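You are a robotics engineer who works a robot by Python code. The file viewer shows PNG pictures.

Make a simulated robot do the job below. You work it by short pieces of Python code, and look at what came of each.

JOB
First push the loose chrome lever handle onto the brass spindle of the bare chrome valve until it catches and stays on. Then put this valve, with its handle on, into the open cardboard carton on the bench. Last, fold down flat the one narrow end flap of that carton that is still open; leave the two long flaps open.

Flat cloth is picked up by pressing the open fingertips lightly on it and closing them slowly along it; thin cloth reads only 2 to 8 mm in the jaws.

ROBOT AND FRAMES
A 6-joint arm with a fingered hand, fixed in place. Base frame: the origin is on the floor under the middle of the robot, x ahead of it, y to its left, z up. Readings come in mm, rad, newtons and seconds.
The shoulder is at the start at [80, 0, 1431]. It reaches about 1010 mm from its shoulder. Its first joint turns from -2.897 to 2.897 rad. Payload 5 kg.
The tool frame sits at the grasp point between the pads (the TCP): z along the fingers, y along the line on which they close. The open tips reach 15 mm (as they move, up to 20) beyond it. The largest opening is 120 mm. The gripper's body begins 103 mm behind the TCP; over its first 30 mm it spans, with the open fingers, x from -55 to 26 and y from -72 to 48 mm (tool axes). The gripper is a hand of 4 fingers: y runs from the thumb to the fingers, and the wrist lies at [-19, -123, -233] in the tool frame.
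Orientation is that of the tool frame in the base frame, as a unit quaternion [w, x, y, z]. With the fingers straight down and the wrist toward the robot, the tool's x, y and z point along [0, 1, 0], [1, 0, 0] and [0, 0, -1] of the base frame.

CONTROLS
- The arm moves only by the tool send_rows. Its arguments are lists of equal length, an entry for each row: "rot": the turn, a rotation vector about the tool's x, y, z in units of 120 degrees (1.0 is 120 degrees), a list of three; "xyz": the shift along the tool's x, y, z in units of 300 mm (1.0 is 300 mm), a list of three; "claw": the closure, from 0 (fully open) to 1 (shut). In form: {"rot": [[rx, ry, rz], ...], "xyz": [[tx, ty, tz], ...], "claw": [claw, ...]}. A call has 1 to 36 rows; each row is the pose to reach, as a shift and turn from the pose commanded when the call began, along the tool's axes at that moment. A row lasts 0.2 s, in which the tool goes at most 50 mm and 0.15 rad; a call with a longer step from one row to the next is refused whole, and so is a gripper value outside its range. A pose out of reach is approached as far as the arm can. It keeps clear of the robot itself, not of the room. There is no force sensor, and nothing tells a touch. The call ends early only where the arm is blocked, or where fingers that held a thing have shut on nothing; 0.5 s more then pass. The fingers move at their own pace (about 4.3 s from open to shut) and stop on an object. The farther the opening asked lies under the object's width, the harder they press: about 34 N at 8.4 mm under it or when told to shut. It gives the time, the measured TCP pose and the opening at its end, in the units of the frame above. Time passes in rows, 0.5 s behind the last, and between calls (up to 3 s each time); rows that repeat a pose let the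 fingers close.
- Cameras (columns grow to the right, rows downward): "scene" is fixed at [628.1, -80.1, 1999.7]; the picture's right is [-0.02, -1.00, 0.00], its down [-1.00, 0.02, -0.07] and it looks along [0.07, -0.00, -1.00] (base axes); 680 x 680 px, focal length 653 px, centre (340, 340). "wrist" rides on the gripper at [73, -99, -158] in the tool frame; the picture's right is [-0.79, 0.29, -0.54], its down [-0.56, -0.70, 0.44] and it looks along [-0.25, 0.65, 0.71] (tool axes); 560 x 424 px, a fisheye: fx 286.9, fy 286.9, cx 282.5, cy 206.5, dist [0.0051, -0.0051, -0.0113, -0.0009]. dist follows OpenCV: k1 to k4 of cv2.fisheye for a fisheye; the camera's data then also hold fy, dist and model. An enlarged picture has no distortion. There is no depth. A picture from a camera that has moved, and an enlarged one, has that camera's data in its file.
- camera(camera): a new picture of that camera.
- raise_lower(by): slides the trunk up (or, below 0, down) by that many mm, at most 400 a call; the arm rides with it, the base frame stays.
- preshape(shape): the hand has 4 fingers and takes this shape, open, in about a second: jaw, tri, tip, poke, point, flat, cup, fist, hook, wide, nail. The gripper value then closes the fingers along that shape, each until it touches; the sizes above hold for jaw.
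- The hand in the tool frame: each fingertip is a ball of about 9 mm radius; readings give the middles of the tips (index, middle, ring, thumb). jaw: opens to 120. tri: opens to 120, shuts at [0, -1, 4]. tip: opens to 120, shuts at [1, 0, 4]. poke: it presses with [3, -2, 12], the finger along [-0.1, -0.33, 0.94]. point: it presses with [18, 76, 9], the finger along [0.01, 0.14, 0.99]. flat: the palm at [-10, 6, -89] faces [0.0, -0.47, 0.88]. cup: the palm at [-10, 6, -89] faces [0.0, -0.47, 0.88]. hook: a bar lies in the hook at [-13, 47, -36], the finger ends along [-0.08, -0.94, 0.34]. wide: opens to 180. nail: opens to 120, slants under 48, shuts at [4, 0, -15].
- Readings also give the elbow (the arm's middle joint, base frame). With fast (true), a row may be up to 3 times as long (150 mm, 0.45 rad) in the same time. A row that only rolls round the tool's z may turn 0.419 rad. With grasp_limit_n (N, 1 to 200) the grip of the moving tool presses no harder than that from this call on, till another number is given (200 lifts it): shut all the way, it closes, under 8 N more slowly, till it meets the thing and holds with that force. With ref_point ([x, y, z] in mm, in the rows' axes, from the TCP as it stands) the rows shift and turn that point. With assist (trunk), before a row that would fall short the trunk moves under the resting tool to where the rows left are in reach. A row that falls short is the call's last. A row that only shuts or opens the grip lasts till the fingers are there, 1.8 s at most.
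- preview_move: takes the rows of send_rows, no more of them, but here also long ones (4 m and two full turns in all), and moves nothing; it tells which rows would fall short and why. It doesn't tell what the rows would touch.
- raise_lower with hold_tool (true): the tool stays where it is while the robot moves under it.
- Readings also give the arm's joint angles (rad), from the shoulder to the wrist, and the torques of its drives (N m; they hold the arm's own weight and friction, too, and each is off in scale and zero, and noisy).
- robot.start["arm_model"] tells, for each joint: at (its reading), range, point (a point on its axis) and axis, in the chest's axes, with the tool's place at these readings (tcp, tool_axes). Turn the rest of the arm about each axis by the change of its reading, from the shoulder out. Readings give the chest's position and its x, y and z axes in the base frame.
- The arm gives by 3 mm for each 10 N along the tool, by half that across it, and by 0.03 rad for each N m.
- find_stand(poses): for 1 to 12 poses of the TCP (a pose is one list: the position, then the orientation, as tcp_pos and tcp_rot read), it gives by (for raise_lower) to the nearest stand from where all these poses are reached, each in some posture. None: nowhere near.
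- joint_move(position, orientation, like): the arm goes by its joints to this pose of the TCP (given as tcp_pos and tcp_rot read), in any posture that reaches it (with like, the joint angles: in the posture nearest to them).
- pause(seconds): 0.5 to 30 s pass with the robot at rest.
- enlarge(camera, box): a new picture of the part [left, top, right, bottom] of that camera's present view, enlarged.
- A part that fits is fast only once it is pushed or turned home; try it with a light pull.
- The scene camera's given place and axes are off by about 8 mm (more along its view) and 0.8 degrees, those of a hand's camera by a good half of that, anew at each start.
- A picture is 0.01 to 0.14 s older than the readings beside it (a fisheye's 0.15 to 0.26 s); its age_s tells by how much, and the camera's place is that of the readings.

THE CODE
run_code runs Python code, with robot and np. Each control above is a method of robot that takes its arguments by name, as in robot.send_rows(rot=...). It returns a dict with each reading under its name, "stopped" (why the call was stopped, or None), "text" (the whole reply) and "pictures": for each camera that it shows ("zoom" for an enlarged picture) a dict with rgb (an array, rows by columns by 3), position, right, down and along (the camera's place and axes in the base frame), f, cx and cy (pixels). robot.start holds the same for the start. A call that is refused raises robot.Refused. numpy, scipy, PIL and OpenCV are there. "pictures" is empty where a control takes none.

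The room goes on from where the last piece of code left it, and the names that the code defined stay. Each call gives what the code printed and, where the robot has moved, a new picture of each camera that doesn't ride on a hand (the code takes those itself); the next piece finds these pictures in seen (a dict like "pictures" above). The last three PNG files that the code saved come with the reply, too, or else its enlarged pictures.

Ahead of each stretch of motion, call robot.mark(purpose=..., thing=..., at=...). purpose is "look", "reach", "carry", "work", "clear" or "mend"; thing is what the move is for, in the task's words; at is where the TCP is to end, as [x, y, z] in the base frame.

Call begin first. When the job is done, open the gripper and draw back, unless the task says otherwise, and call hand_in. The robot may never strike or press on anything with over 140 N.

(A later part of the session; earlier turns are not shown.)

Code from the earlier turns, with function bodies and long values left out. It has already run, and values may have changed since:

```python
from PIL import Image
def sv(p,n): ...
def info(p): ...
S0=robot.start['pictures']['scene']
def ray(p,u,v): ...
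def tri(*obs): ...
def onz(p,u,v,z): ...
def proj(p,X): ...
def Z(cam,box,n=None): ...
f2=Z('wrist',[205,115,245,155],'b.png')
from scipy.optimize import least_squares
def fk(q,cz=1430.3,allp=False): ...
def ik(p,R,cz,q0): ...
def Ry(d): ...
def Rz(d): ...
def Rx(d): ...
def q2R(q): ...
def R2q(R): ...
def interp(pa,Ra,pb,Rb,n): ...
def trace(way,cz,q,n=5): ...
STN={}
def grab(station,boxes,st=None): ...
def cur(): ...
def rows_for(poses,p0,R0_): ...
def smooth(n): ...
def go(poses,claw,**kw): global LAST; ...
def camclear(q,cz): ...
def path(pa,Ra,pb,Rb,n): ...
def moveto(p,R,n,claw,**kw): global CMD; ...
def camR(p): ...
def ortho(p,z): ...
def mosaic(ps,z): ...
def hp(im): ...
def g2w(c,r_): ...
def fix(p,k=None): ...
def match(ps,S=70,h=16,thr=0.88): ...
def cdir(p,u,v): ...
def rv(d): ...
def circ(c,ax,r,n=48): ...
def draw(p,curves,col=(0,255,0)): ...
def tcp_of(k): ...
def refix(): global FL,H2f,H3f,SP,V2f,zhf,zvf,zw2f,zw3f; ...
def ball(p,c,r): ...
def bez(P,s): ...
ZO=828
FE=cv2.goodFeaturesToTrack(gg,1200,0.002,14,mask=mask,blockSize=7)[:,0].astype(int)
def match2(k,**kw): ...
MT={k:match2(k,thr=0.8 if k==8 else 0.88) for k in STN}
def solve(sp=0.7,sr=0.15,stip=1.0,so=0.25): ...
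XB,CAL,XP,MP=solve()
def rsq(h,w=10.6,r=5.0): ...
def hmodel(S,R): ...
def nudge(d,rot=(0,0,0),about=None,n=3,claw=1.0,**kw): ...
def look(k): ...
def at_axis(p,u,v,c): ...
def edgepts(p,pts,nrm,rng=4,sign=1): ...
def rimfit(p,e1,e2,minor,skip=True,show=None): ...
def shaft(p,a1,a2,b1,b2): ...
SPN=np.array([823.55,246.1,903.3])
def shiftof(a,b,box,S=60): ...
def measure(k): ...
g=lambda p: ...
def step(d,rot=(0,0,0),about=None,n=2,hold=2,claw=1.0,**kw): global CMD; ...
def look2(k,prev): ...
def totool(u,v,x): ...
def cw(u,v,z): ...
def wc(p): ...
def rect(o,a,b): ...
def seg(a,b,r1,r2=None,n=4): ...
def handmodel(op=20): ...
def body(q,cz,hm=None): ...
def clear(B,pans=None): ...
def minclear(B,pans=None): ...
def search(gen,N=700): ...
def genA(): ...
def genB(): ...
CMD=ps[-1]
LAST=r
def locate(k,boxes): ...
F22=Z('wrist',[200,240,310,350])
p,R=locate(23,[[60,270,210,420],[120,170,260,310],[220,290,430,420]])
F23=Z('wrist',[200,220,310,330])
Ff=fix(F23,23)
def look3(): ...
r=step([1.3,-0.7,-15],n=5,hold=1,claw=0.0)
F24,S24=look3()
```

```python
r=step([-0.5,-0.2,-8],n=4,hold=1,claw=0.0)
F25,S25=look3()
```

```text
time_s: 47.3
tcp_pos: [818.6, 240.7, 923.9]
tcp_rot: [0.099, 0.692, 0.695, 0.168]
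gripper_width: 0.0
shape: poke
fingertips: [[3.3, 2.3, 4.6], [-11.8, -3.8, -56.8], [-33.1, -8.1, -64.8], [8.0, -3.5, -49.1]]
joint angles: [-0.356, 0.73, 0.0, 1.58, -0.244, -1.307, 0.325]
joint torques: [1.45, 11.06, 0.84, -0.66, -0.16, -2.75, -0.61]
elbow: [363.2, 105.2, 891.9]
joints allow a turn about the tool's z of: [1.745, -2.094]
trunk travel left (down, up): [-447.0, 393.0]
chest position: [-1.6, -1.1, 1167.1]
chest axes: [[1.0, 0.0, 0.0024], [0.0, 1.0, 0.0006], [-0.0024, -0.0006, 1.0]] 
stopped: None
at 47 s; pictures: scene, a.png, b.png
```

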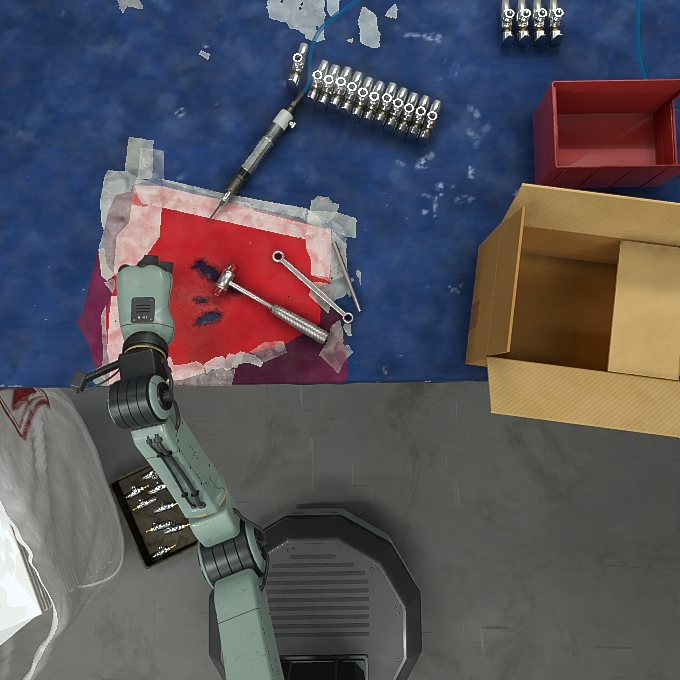

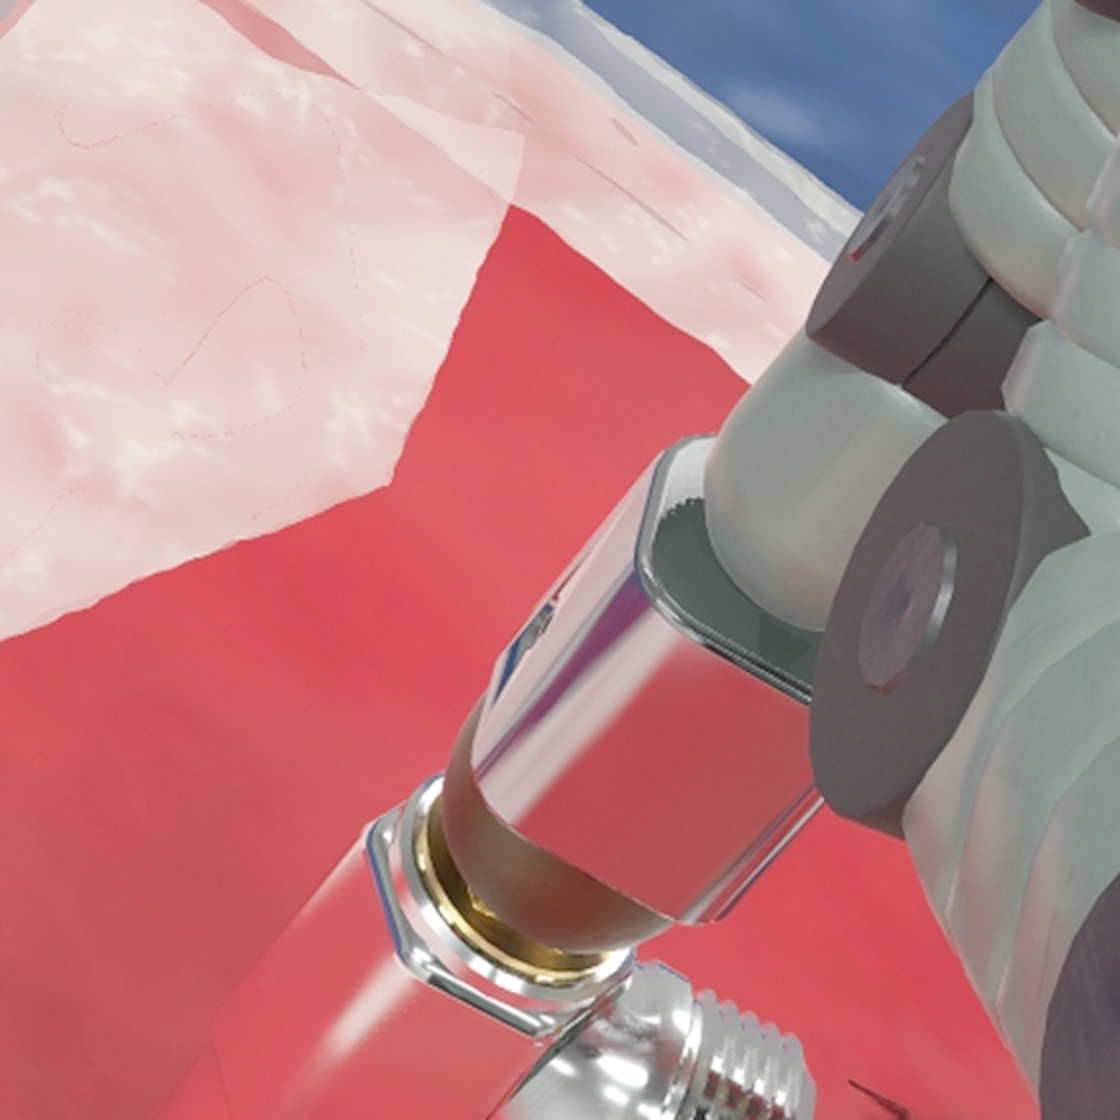

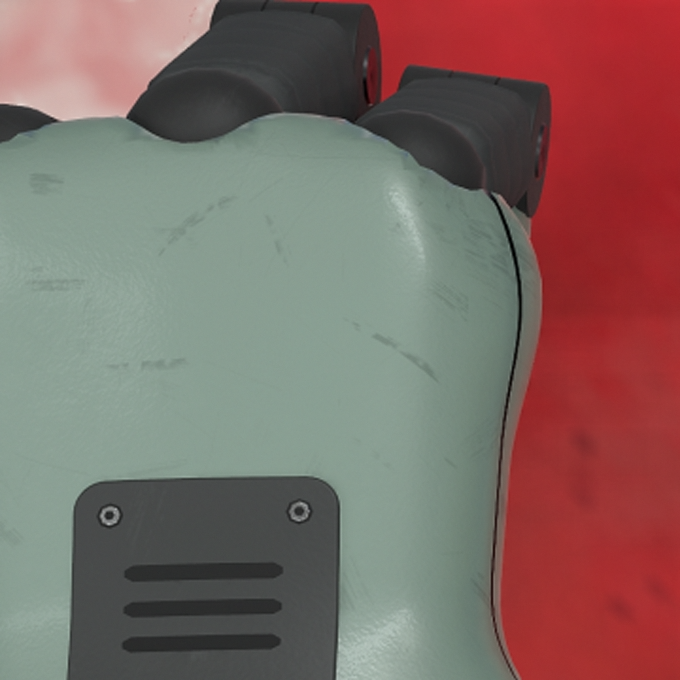

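```python
r=step([-0.2,0.3,-8],n=4,hold=1,claw=0.0)
F26,S26=look3()
p,R=locate(26,[[60,270,210,420],[120,170,260,310],[220,290,430,420]])
print('tip',p+R@np.array(LAST['fingertips'][0]))
Ff=fix(Z('wrist',[200,220,310,330]),26)
Image.fromarray(draw(Ff,[circ([823.5,246.1,823.7],[0,0,1],10),circ([823.5,246.1,878.6],[0,0,1],8.1),rsq(31.2,10.2)+[823.5,246.1,878.8]])).resize((1120,1120)).save('c.png')
```

```text
time_s: 48.8
tcp_pos: [818.8, 240.4, 922.4]
tcp_rot: [0.101, 0.693, 0.693, 0.172]
gripper_width: 0.0
shape: poke
fingertips: [[4.1, 2.1, 4.8], [-11.8, -3.8, -56.8], [-33.1, -8.1, -64.8], [8.0, -3.5, -49.1]]
joint angles: [-0.358, 0.724, 0.0, 1.58, -0.248, -1.295, 0.328]
joint torques: [1.9, 3.84, 0.6, -5.05, 0.22, -4.75, -0.85]
elbow: [360.9, 103.7, 890.4]
joints allow a turn about the tool's z of: [1.745, -2.094]
trunk travel left (down, up): [-447.0, 393.0]
chest position: [-4.1, -0.8, 1166.8]
chest axes: [[1.0, -0.0001, 0.0034], [0.0001, 1.0, 0.0009], [-0.0034, -0.0009, 1.0]] 
stopped: None
194 154
corr [-1.413 -0.622 -1.702  0.077 -0.765  0.015] res 0.10742432858065865 tcp [819.008 241.886 921.722] vs cmd [ 0.475  0.383 24.1  ]
tip [822.709 246.414 918.551]
at 49 s; pictures: scene, a.png, b.png, c.png
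```

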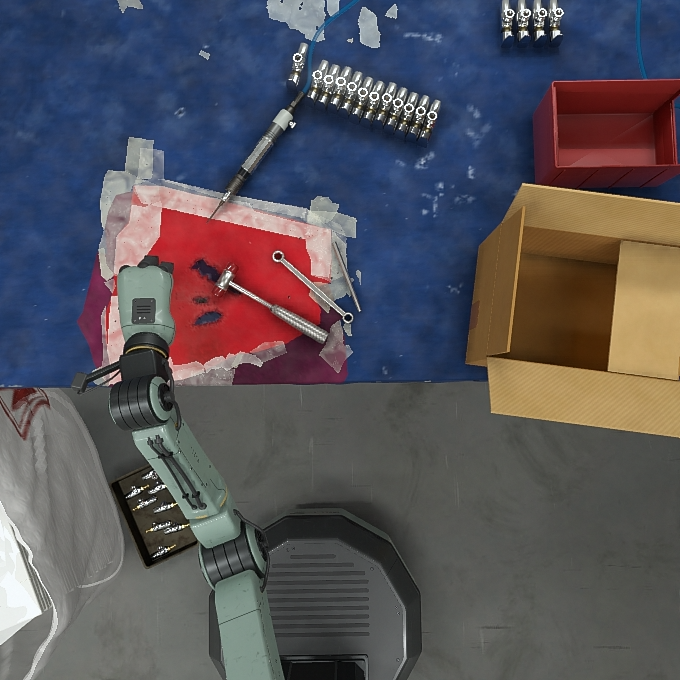

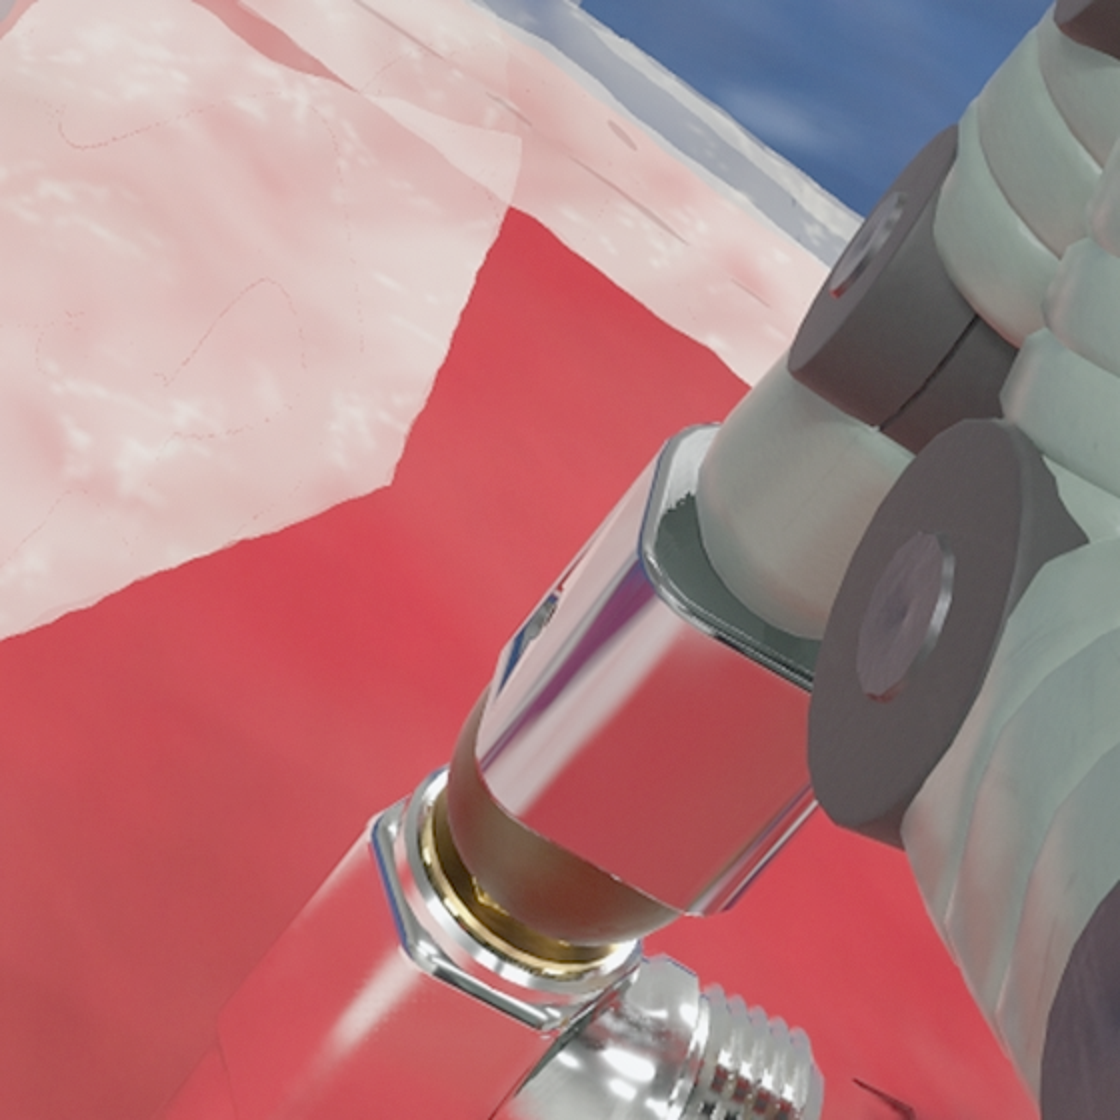

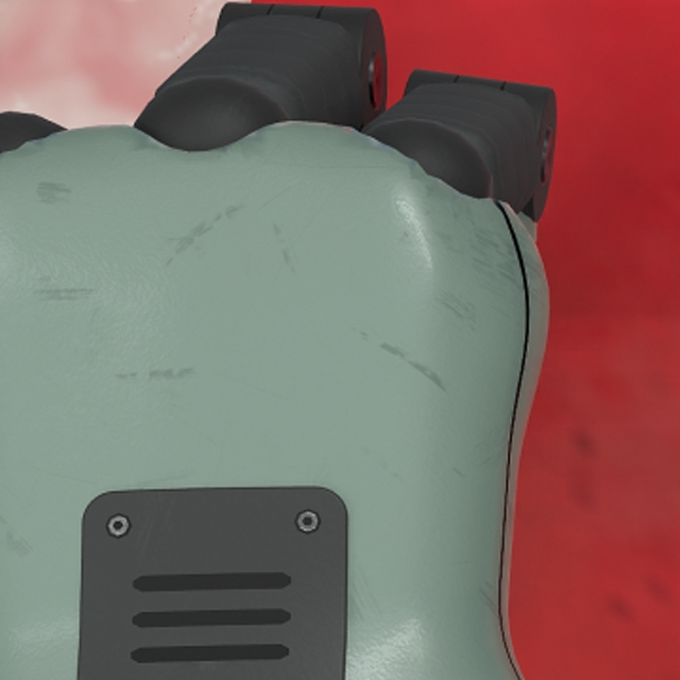

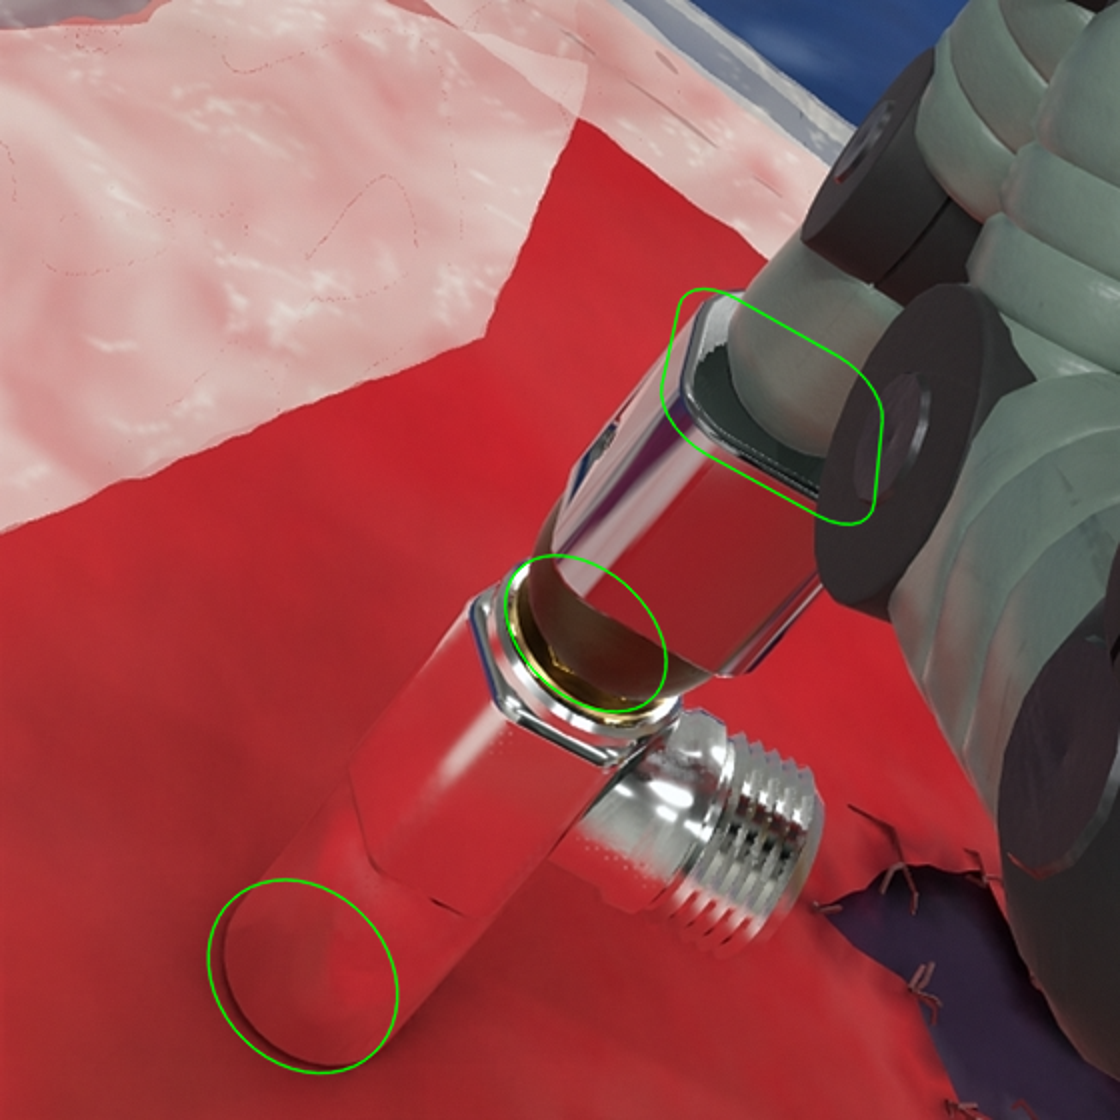

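```python
for F in (F25,F26):
    a,m1=shiftof(F24,F,(185,470,270,525),30);b,m2=shiftof(F24,F,(232,360,360,462),30);c,m3=shiftof(F24,F,(245,225,345,345),30)
    Ff=fix(F,26)
    z1=at_axis(Ff,*(np.array([257,445])+a),SPN);z2=at_axis(Ff,*(np.array([305,385])+b),SPN)
    print(a,b,c,np.round([m1,m2,m3],2),z2-z1-(at_axis(Ff,305,385,SPN)-at_axis(Ff,257,445,SPN)))
G=Z('wrist',[238,248,288,298]);Gf=fix(G,26)
Image.fromarray(g(G)).resize((1120,1120),Image.BICUBIC).save('a.png')
for gap in (1.0,):
    c0=np.array([823.3,245.3,878.6])
    cs=[circ(c0,[0,0,1],8.3),circ(c0+[0,0,gap],[0,0,1],8.2),rsq(10+gap,10.2)+c0+[0,-0.2,0],rsq(31.2+gap,10.2)+c0+[0,-0.5,0]]
    Image.fromarray(draw(dict(Gf,rgb=g(G)),cs)).resize((1120,1120),Image.BICUBIC).save('b.png')
Image.fromarray(g(f2)[230:400,220:390]).resize((1020,1020),Image.BICUBIC).save('c.png')
```

```text
[ 5.873 -2.804] [-0.95  -1.204] [-1.803  0.82 ] [0.97 0.97 0.97] [ 0.195  0.543 -1.02 ]
[ 9.524 -5.891] [ 1.405 -5.805] [ 0.86  -4.931] [0.95 0.97 0.95] [ 0.285  0.792 -1.011]
at 49 s; pictures: a.png, b.png, c.png
```

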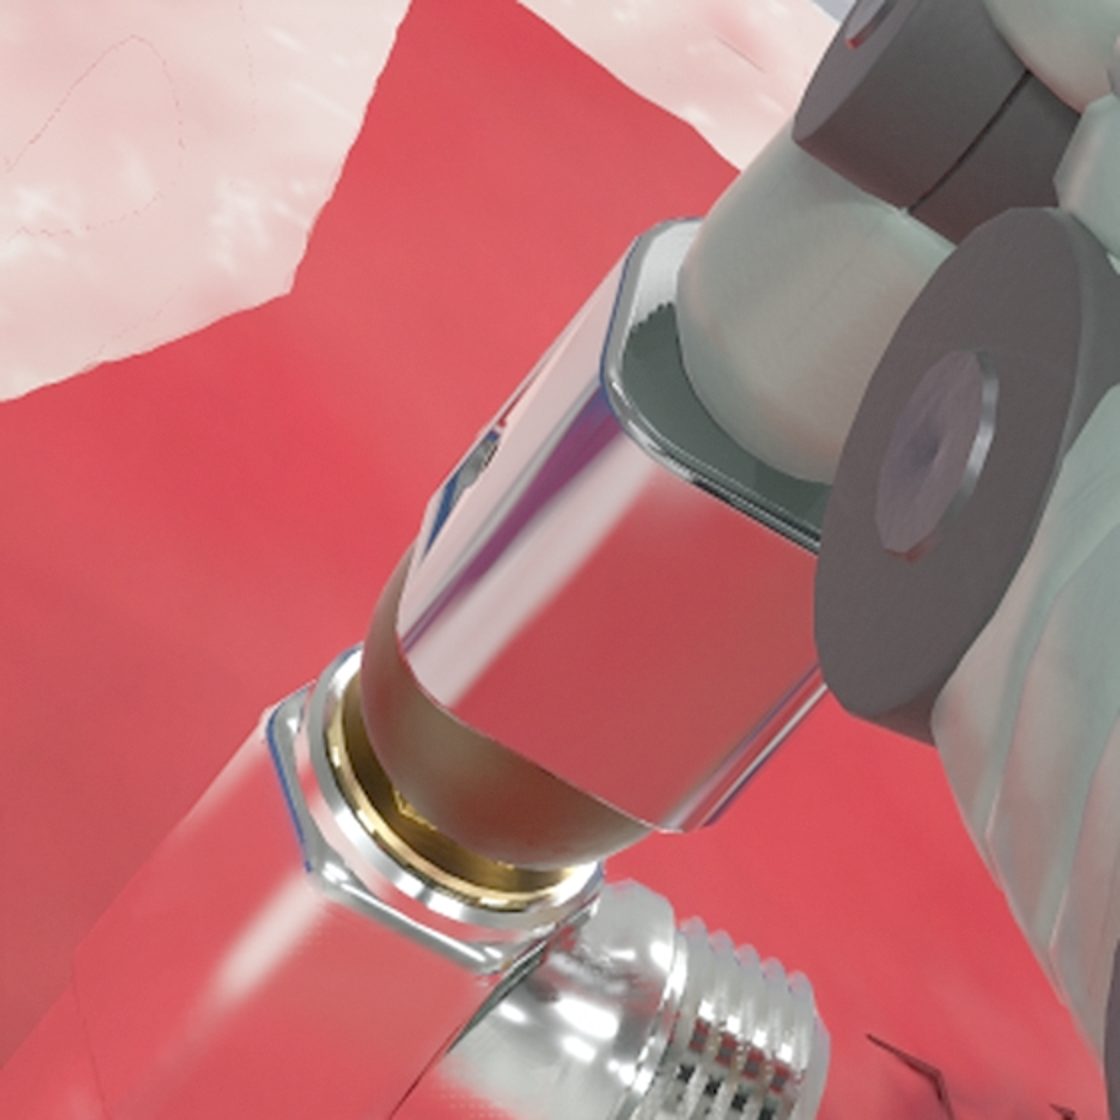

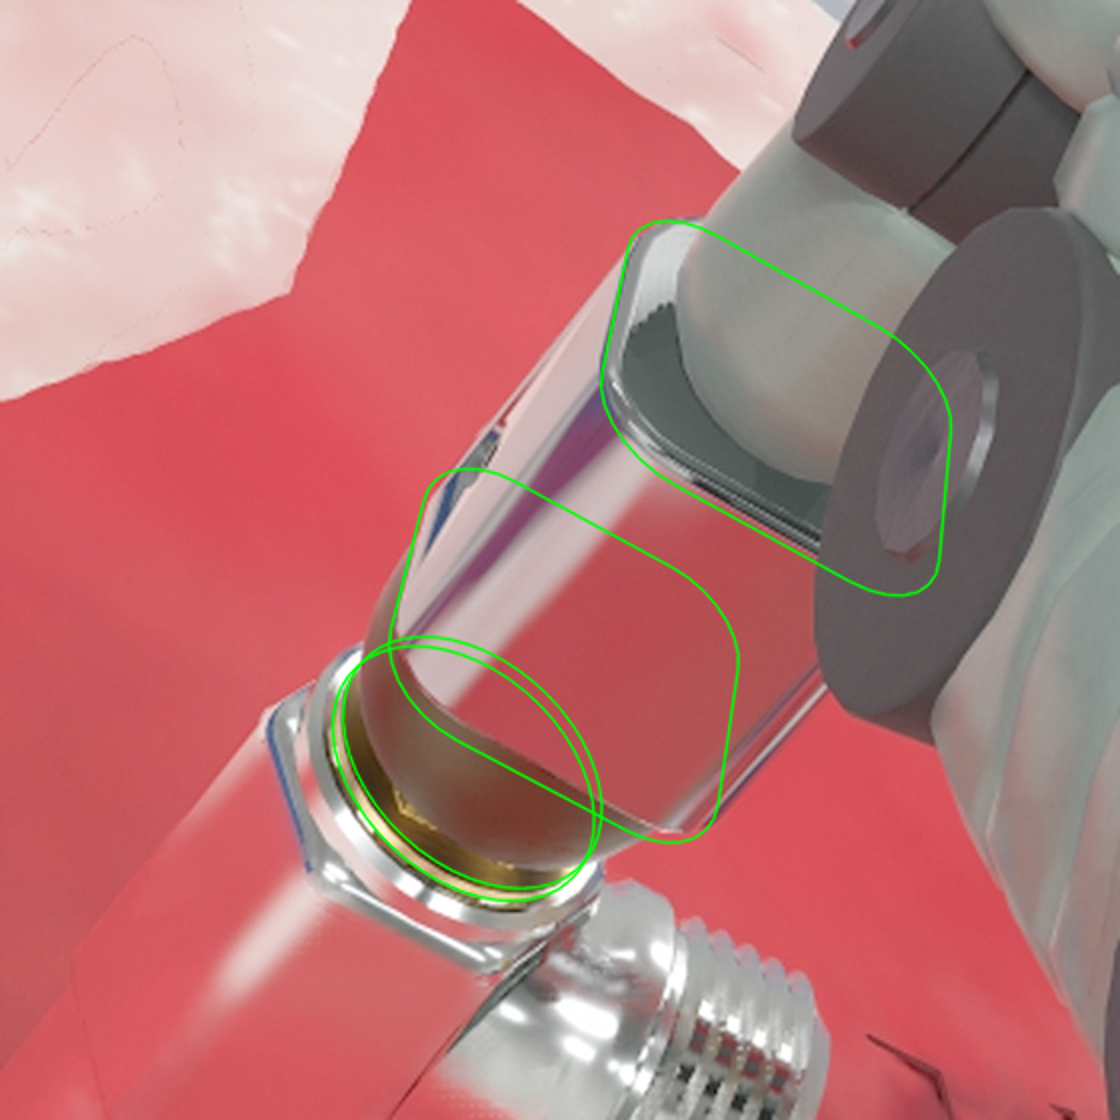

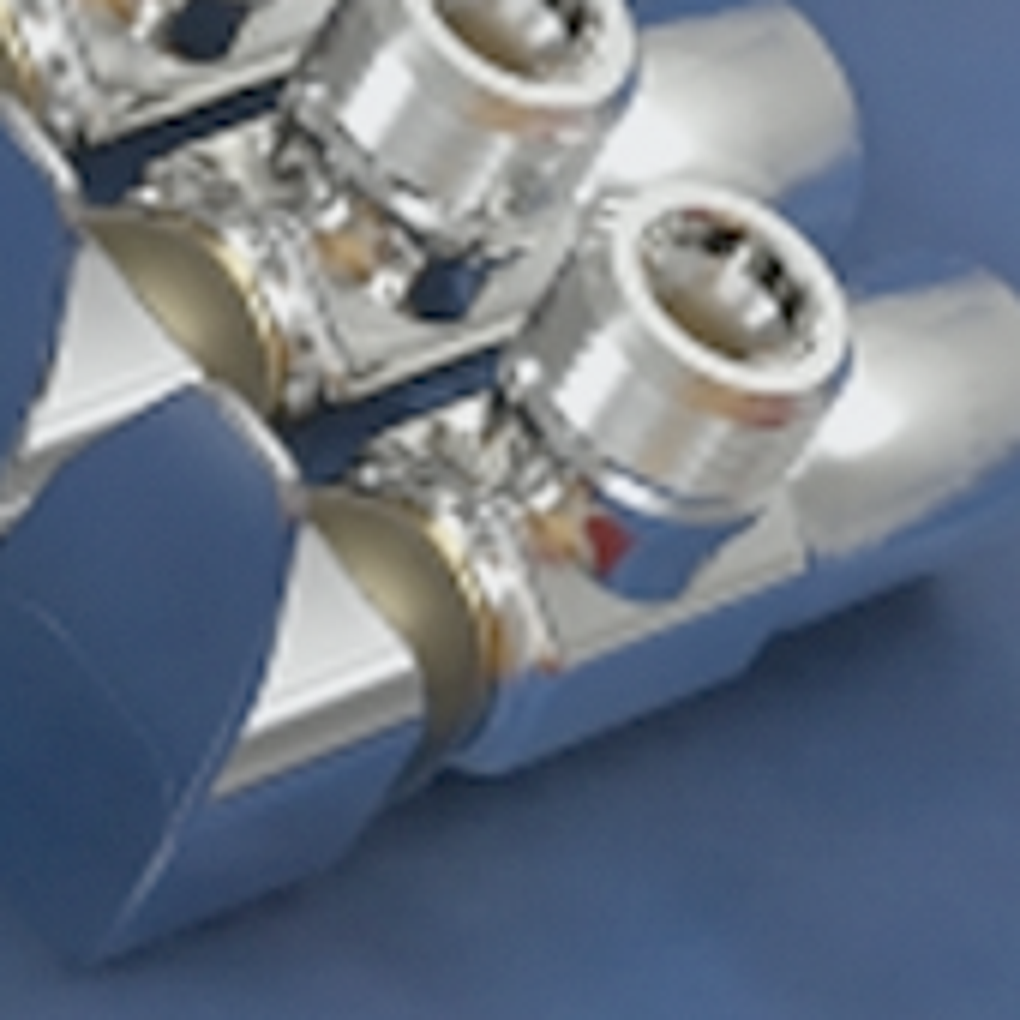

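```python
def rel(F):
    a,m1=shiftof(F24,F,(185,470,270,525),40);b,m2=shiftof(F24,F,(232,360,360,462),40)
    Ff=fix(F,26)
    z1=at_axis(Ff,*(np.array([257,445])+a),SPN);z2=at_axis(Ff,*(np.array([305,385])+b),SPN)
    print(a,b,np.round([m1,m2],2),z2-z1-(at_axis(Ff,305,385,SPN)-at_axis(Ff,257,445,SPN)))
r=step([0,0.9,-9],n=4,hold=1,claw=0.0)
F27,S27=look3();rel(F27)
```

```text
time_s: 50.4
tcp_pos: [819.5, 241.1, 923.6]
tcp_rot: [0.105, 0.691, 0.692, 0.178]
gripper_width: 0.0
shape: poke
fingertips: [[2.8, 3.1, 5.4], [-11.8, -3.8, -56.8], [-33.1, -8.1, -64.8], [8.0, -3.5, -49.1]]
joint angles: [-0.358, 0.714, 0.0, 1.585, -0.251, -1.276, 0.332]
joint torques: [1.19, -5.54, 0.49, -10.3, 0.76, -7.21, -0.99]
elbow: [356.7, 103.0, 886.6]
joints allow a turn about the tool's z of: [1.745, -2.094]
trunk travel left (down, up): [-447.0, 393.0]
chest position: [-4.7, -2.2, 1167.2]
chest axes: [[1.0, -0.0001, 0.0047], [0.0001, 1.0, 0.0014], [-0.0047, -0.0014, 1.0]] 
stopped: None
[10.883 -7.95 ] [ 3.726 -9.221] [0.91 0.98] [ 0.289  0.807 -0.751]
at 50 s; pictures: scene, a.png, b.png
```

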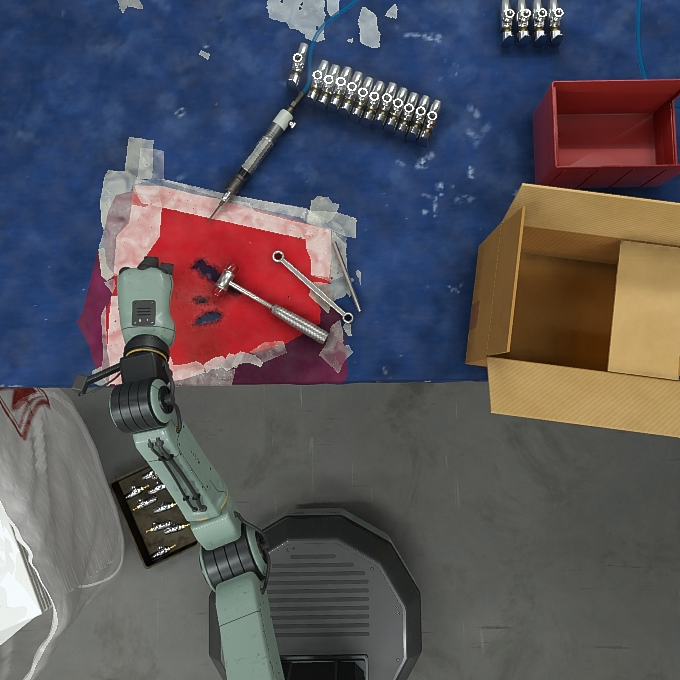

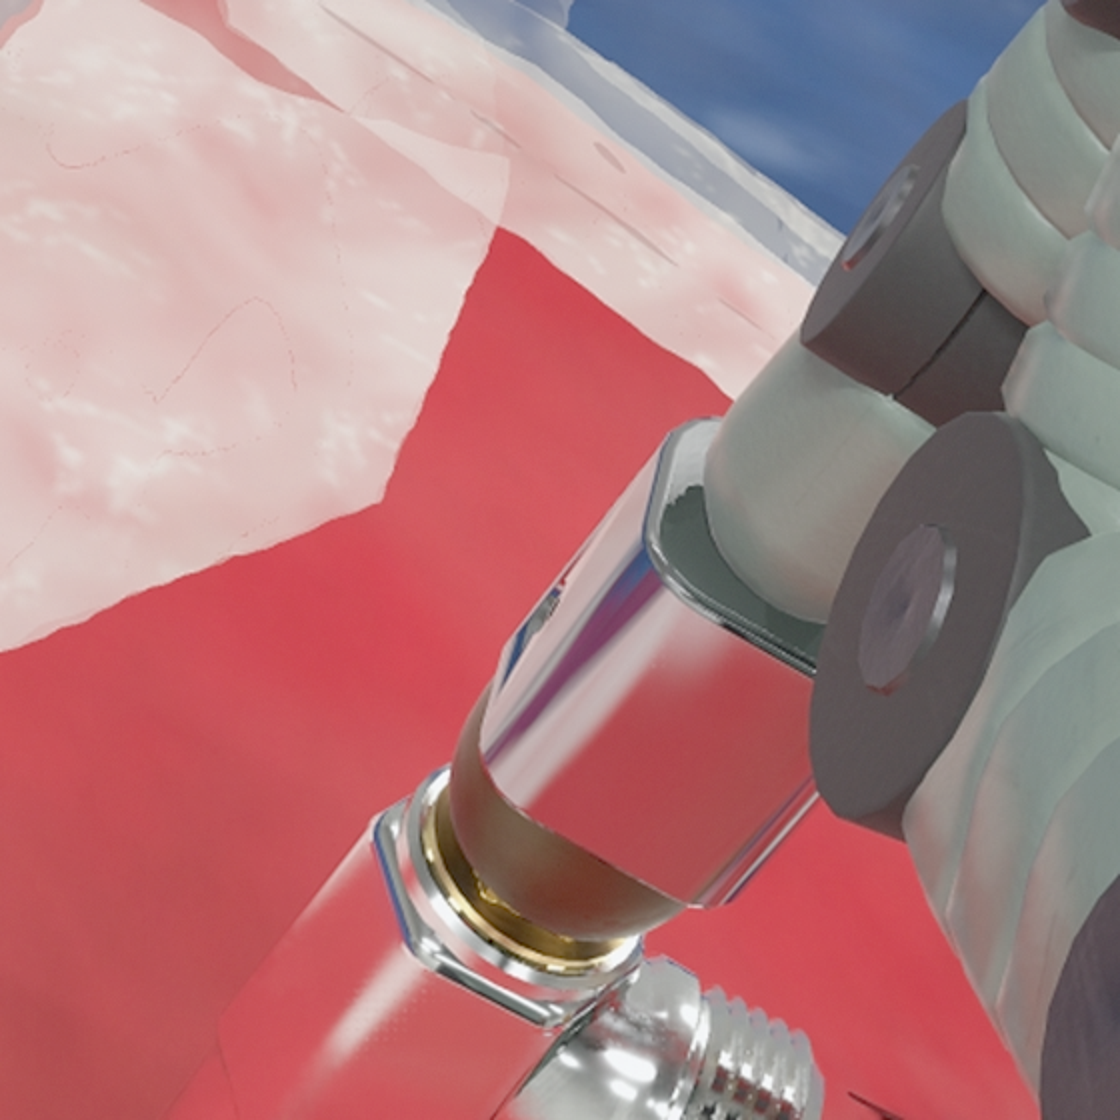

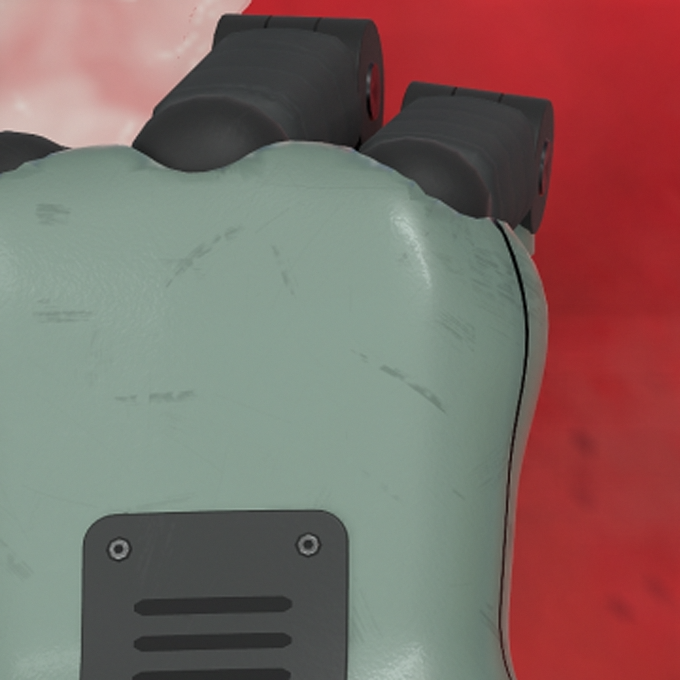

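```python
robot.mark(purpose='clear',thing='handle on the valve',at=[819,242,950])
r=step([0.5,-0.8,61],n=8,hold=0,claw=0.0)
p,R=locate(28,[[60,270,210,420],[120,170,260,310],[220,290,430,420]])
G=Z('wrist',[220,258,300,338]);Gf=fix(G,28)
Image.fromarray(np.asarray(G['rgb'])).resize((1120,1120),Image.BICUBIC).save('a.png')
c0=np.array([823.5,246.1,878.6]);gap=2.2
cs=[circ(c0,[0,0,1],8.3),rsq(10+gap,10.2)+c0,rsq(31.2+gap,10.2)+c0,np.array([[-5,-33.4,31.2+gap],[5,-33.4,31.2+gap]])+c0]
Image.fromarray(draw(Gf,cs)).resize((1120,1120),Image.BICUBIC).save('b.png')
S28=Z('scene',[125,255,185,315],'c.png')
```

```text
time_s: 52.5
tcp_pos: [820.4, 241.6, 952.6]
tcp_rot: [0.091, 0.695, 0.696, 0.157]
gripper_width: 0.0
shape: poke
fingertips: [[3.6, 1.1, 3.8], [-11.8, -3.8, -56.8], [-33.1, -8.1, -64.8], [8.0, -3.5, -49.1]]
joint angles: [-0.356, 0.791, 0.0, 1.583, -0.239, -1.393, 0.304]
joint torques: [0.72, 29.34, 0.51, 9.59, -0.31, 2.02, -0.04]
elbow: [377.4, 109.2, 908.4]
joints allow a turn about the tool's z of: [1.745, -2.094]
trunk travel left (down, up): [-447.0, 393.0]
chest position: [0.2, 0.5, 1168.3]
chest axes: [[1.0, 0.0, -0.0001], [0.0, 1.0, -0.0001], [0.0001, 0.0001, 1.0]] 
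stopped: None
232 191
corr [-2.384 -0.861 -1.413  0.114 -0.642  0.007] res 0.11937299407791024 tcp [819.607 241.851 951.612] vs cmd [0.575 0.248 1.99 ]
at 52 s; pictures: scene, a.png, b.png, c.png
```

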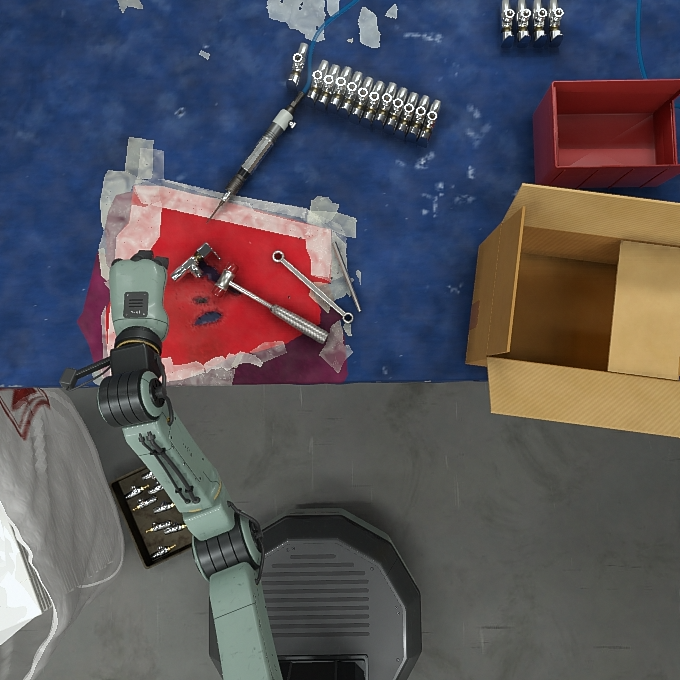

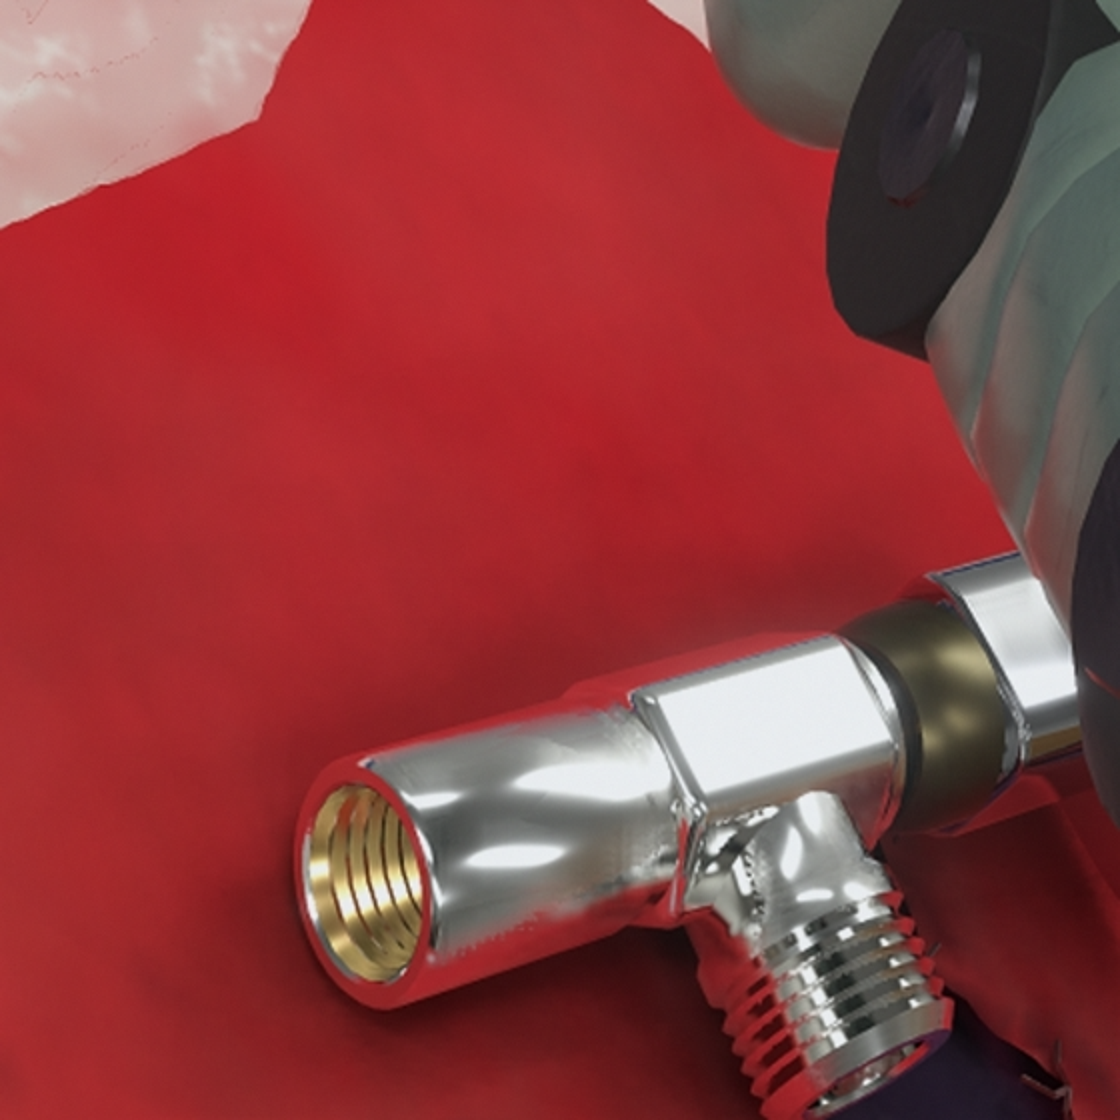

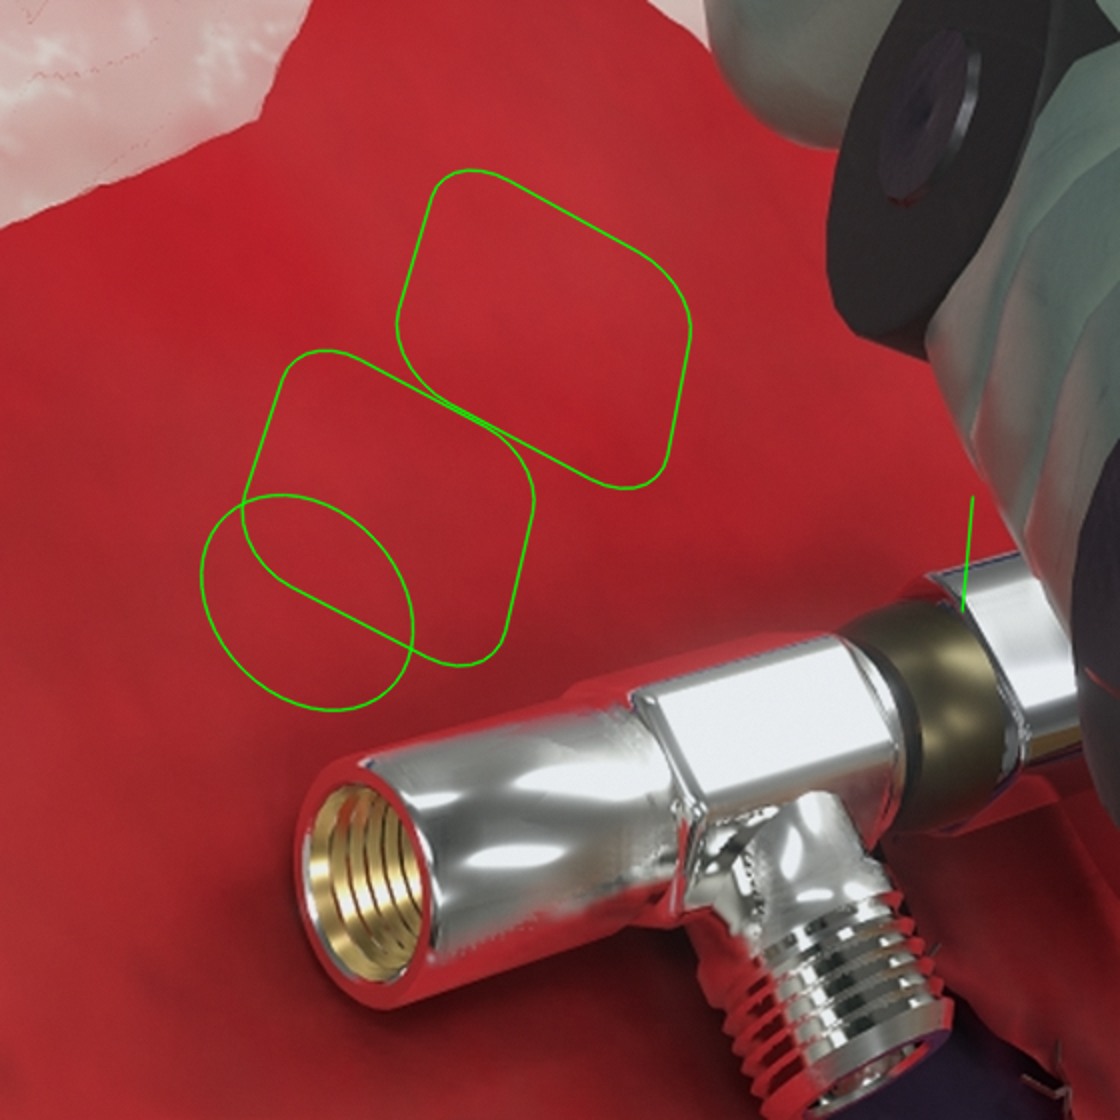

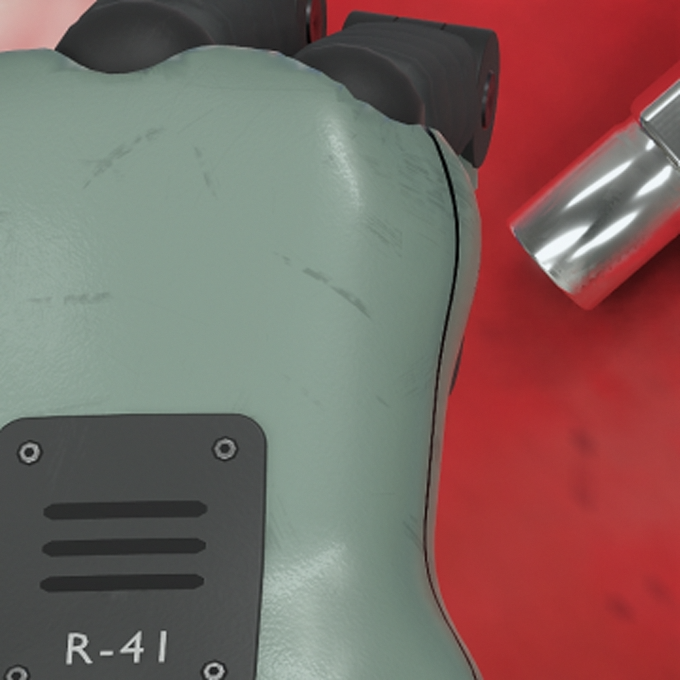

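```python
S29=Z('scene',[165,232,225,292]);Image.fromarray(g(S29)).resize((1360,1360),Image.BICUBIC).save('a.png')
G29=Z('wrist',[235,270,345,380],'b.png')
Z('scene',[130,200,370,380],'c.png')
```

```text
at 52 s; pictures: a.png, b.png, c.png
```

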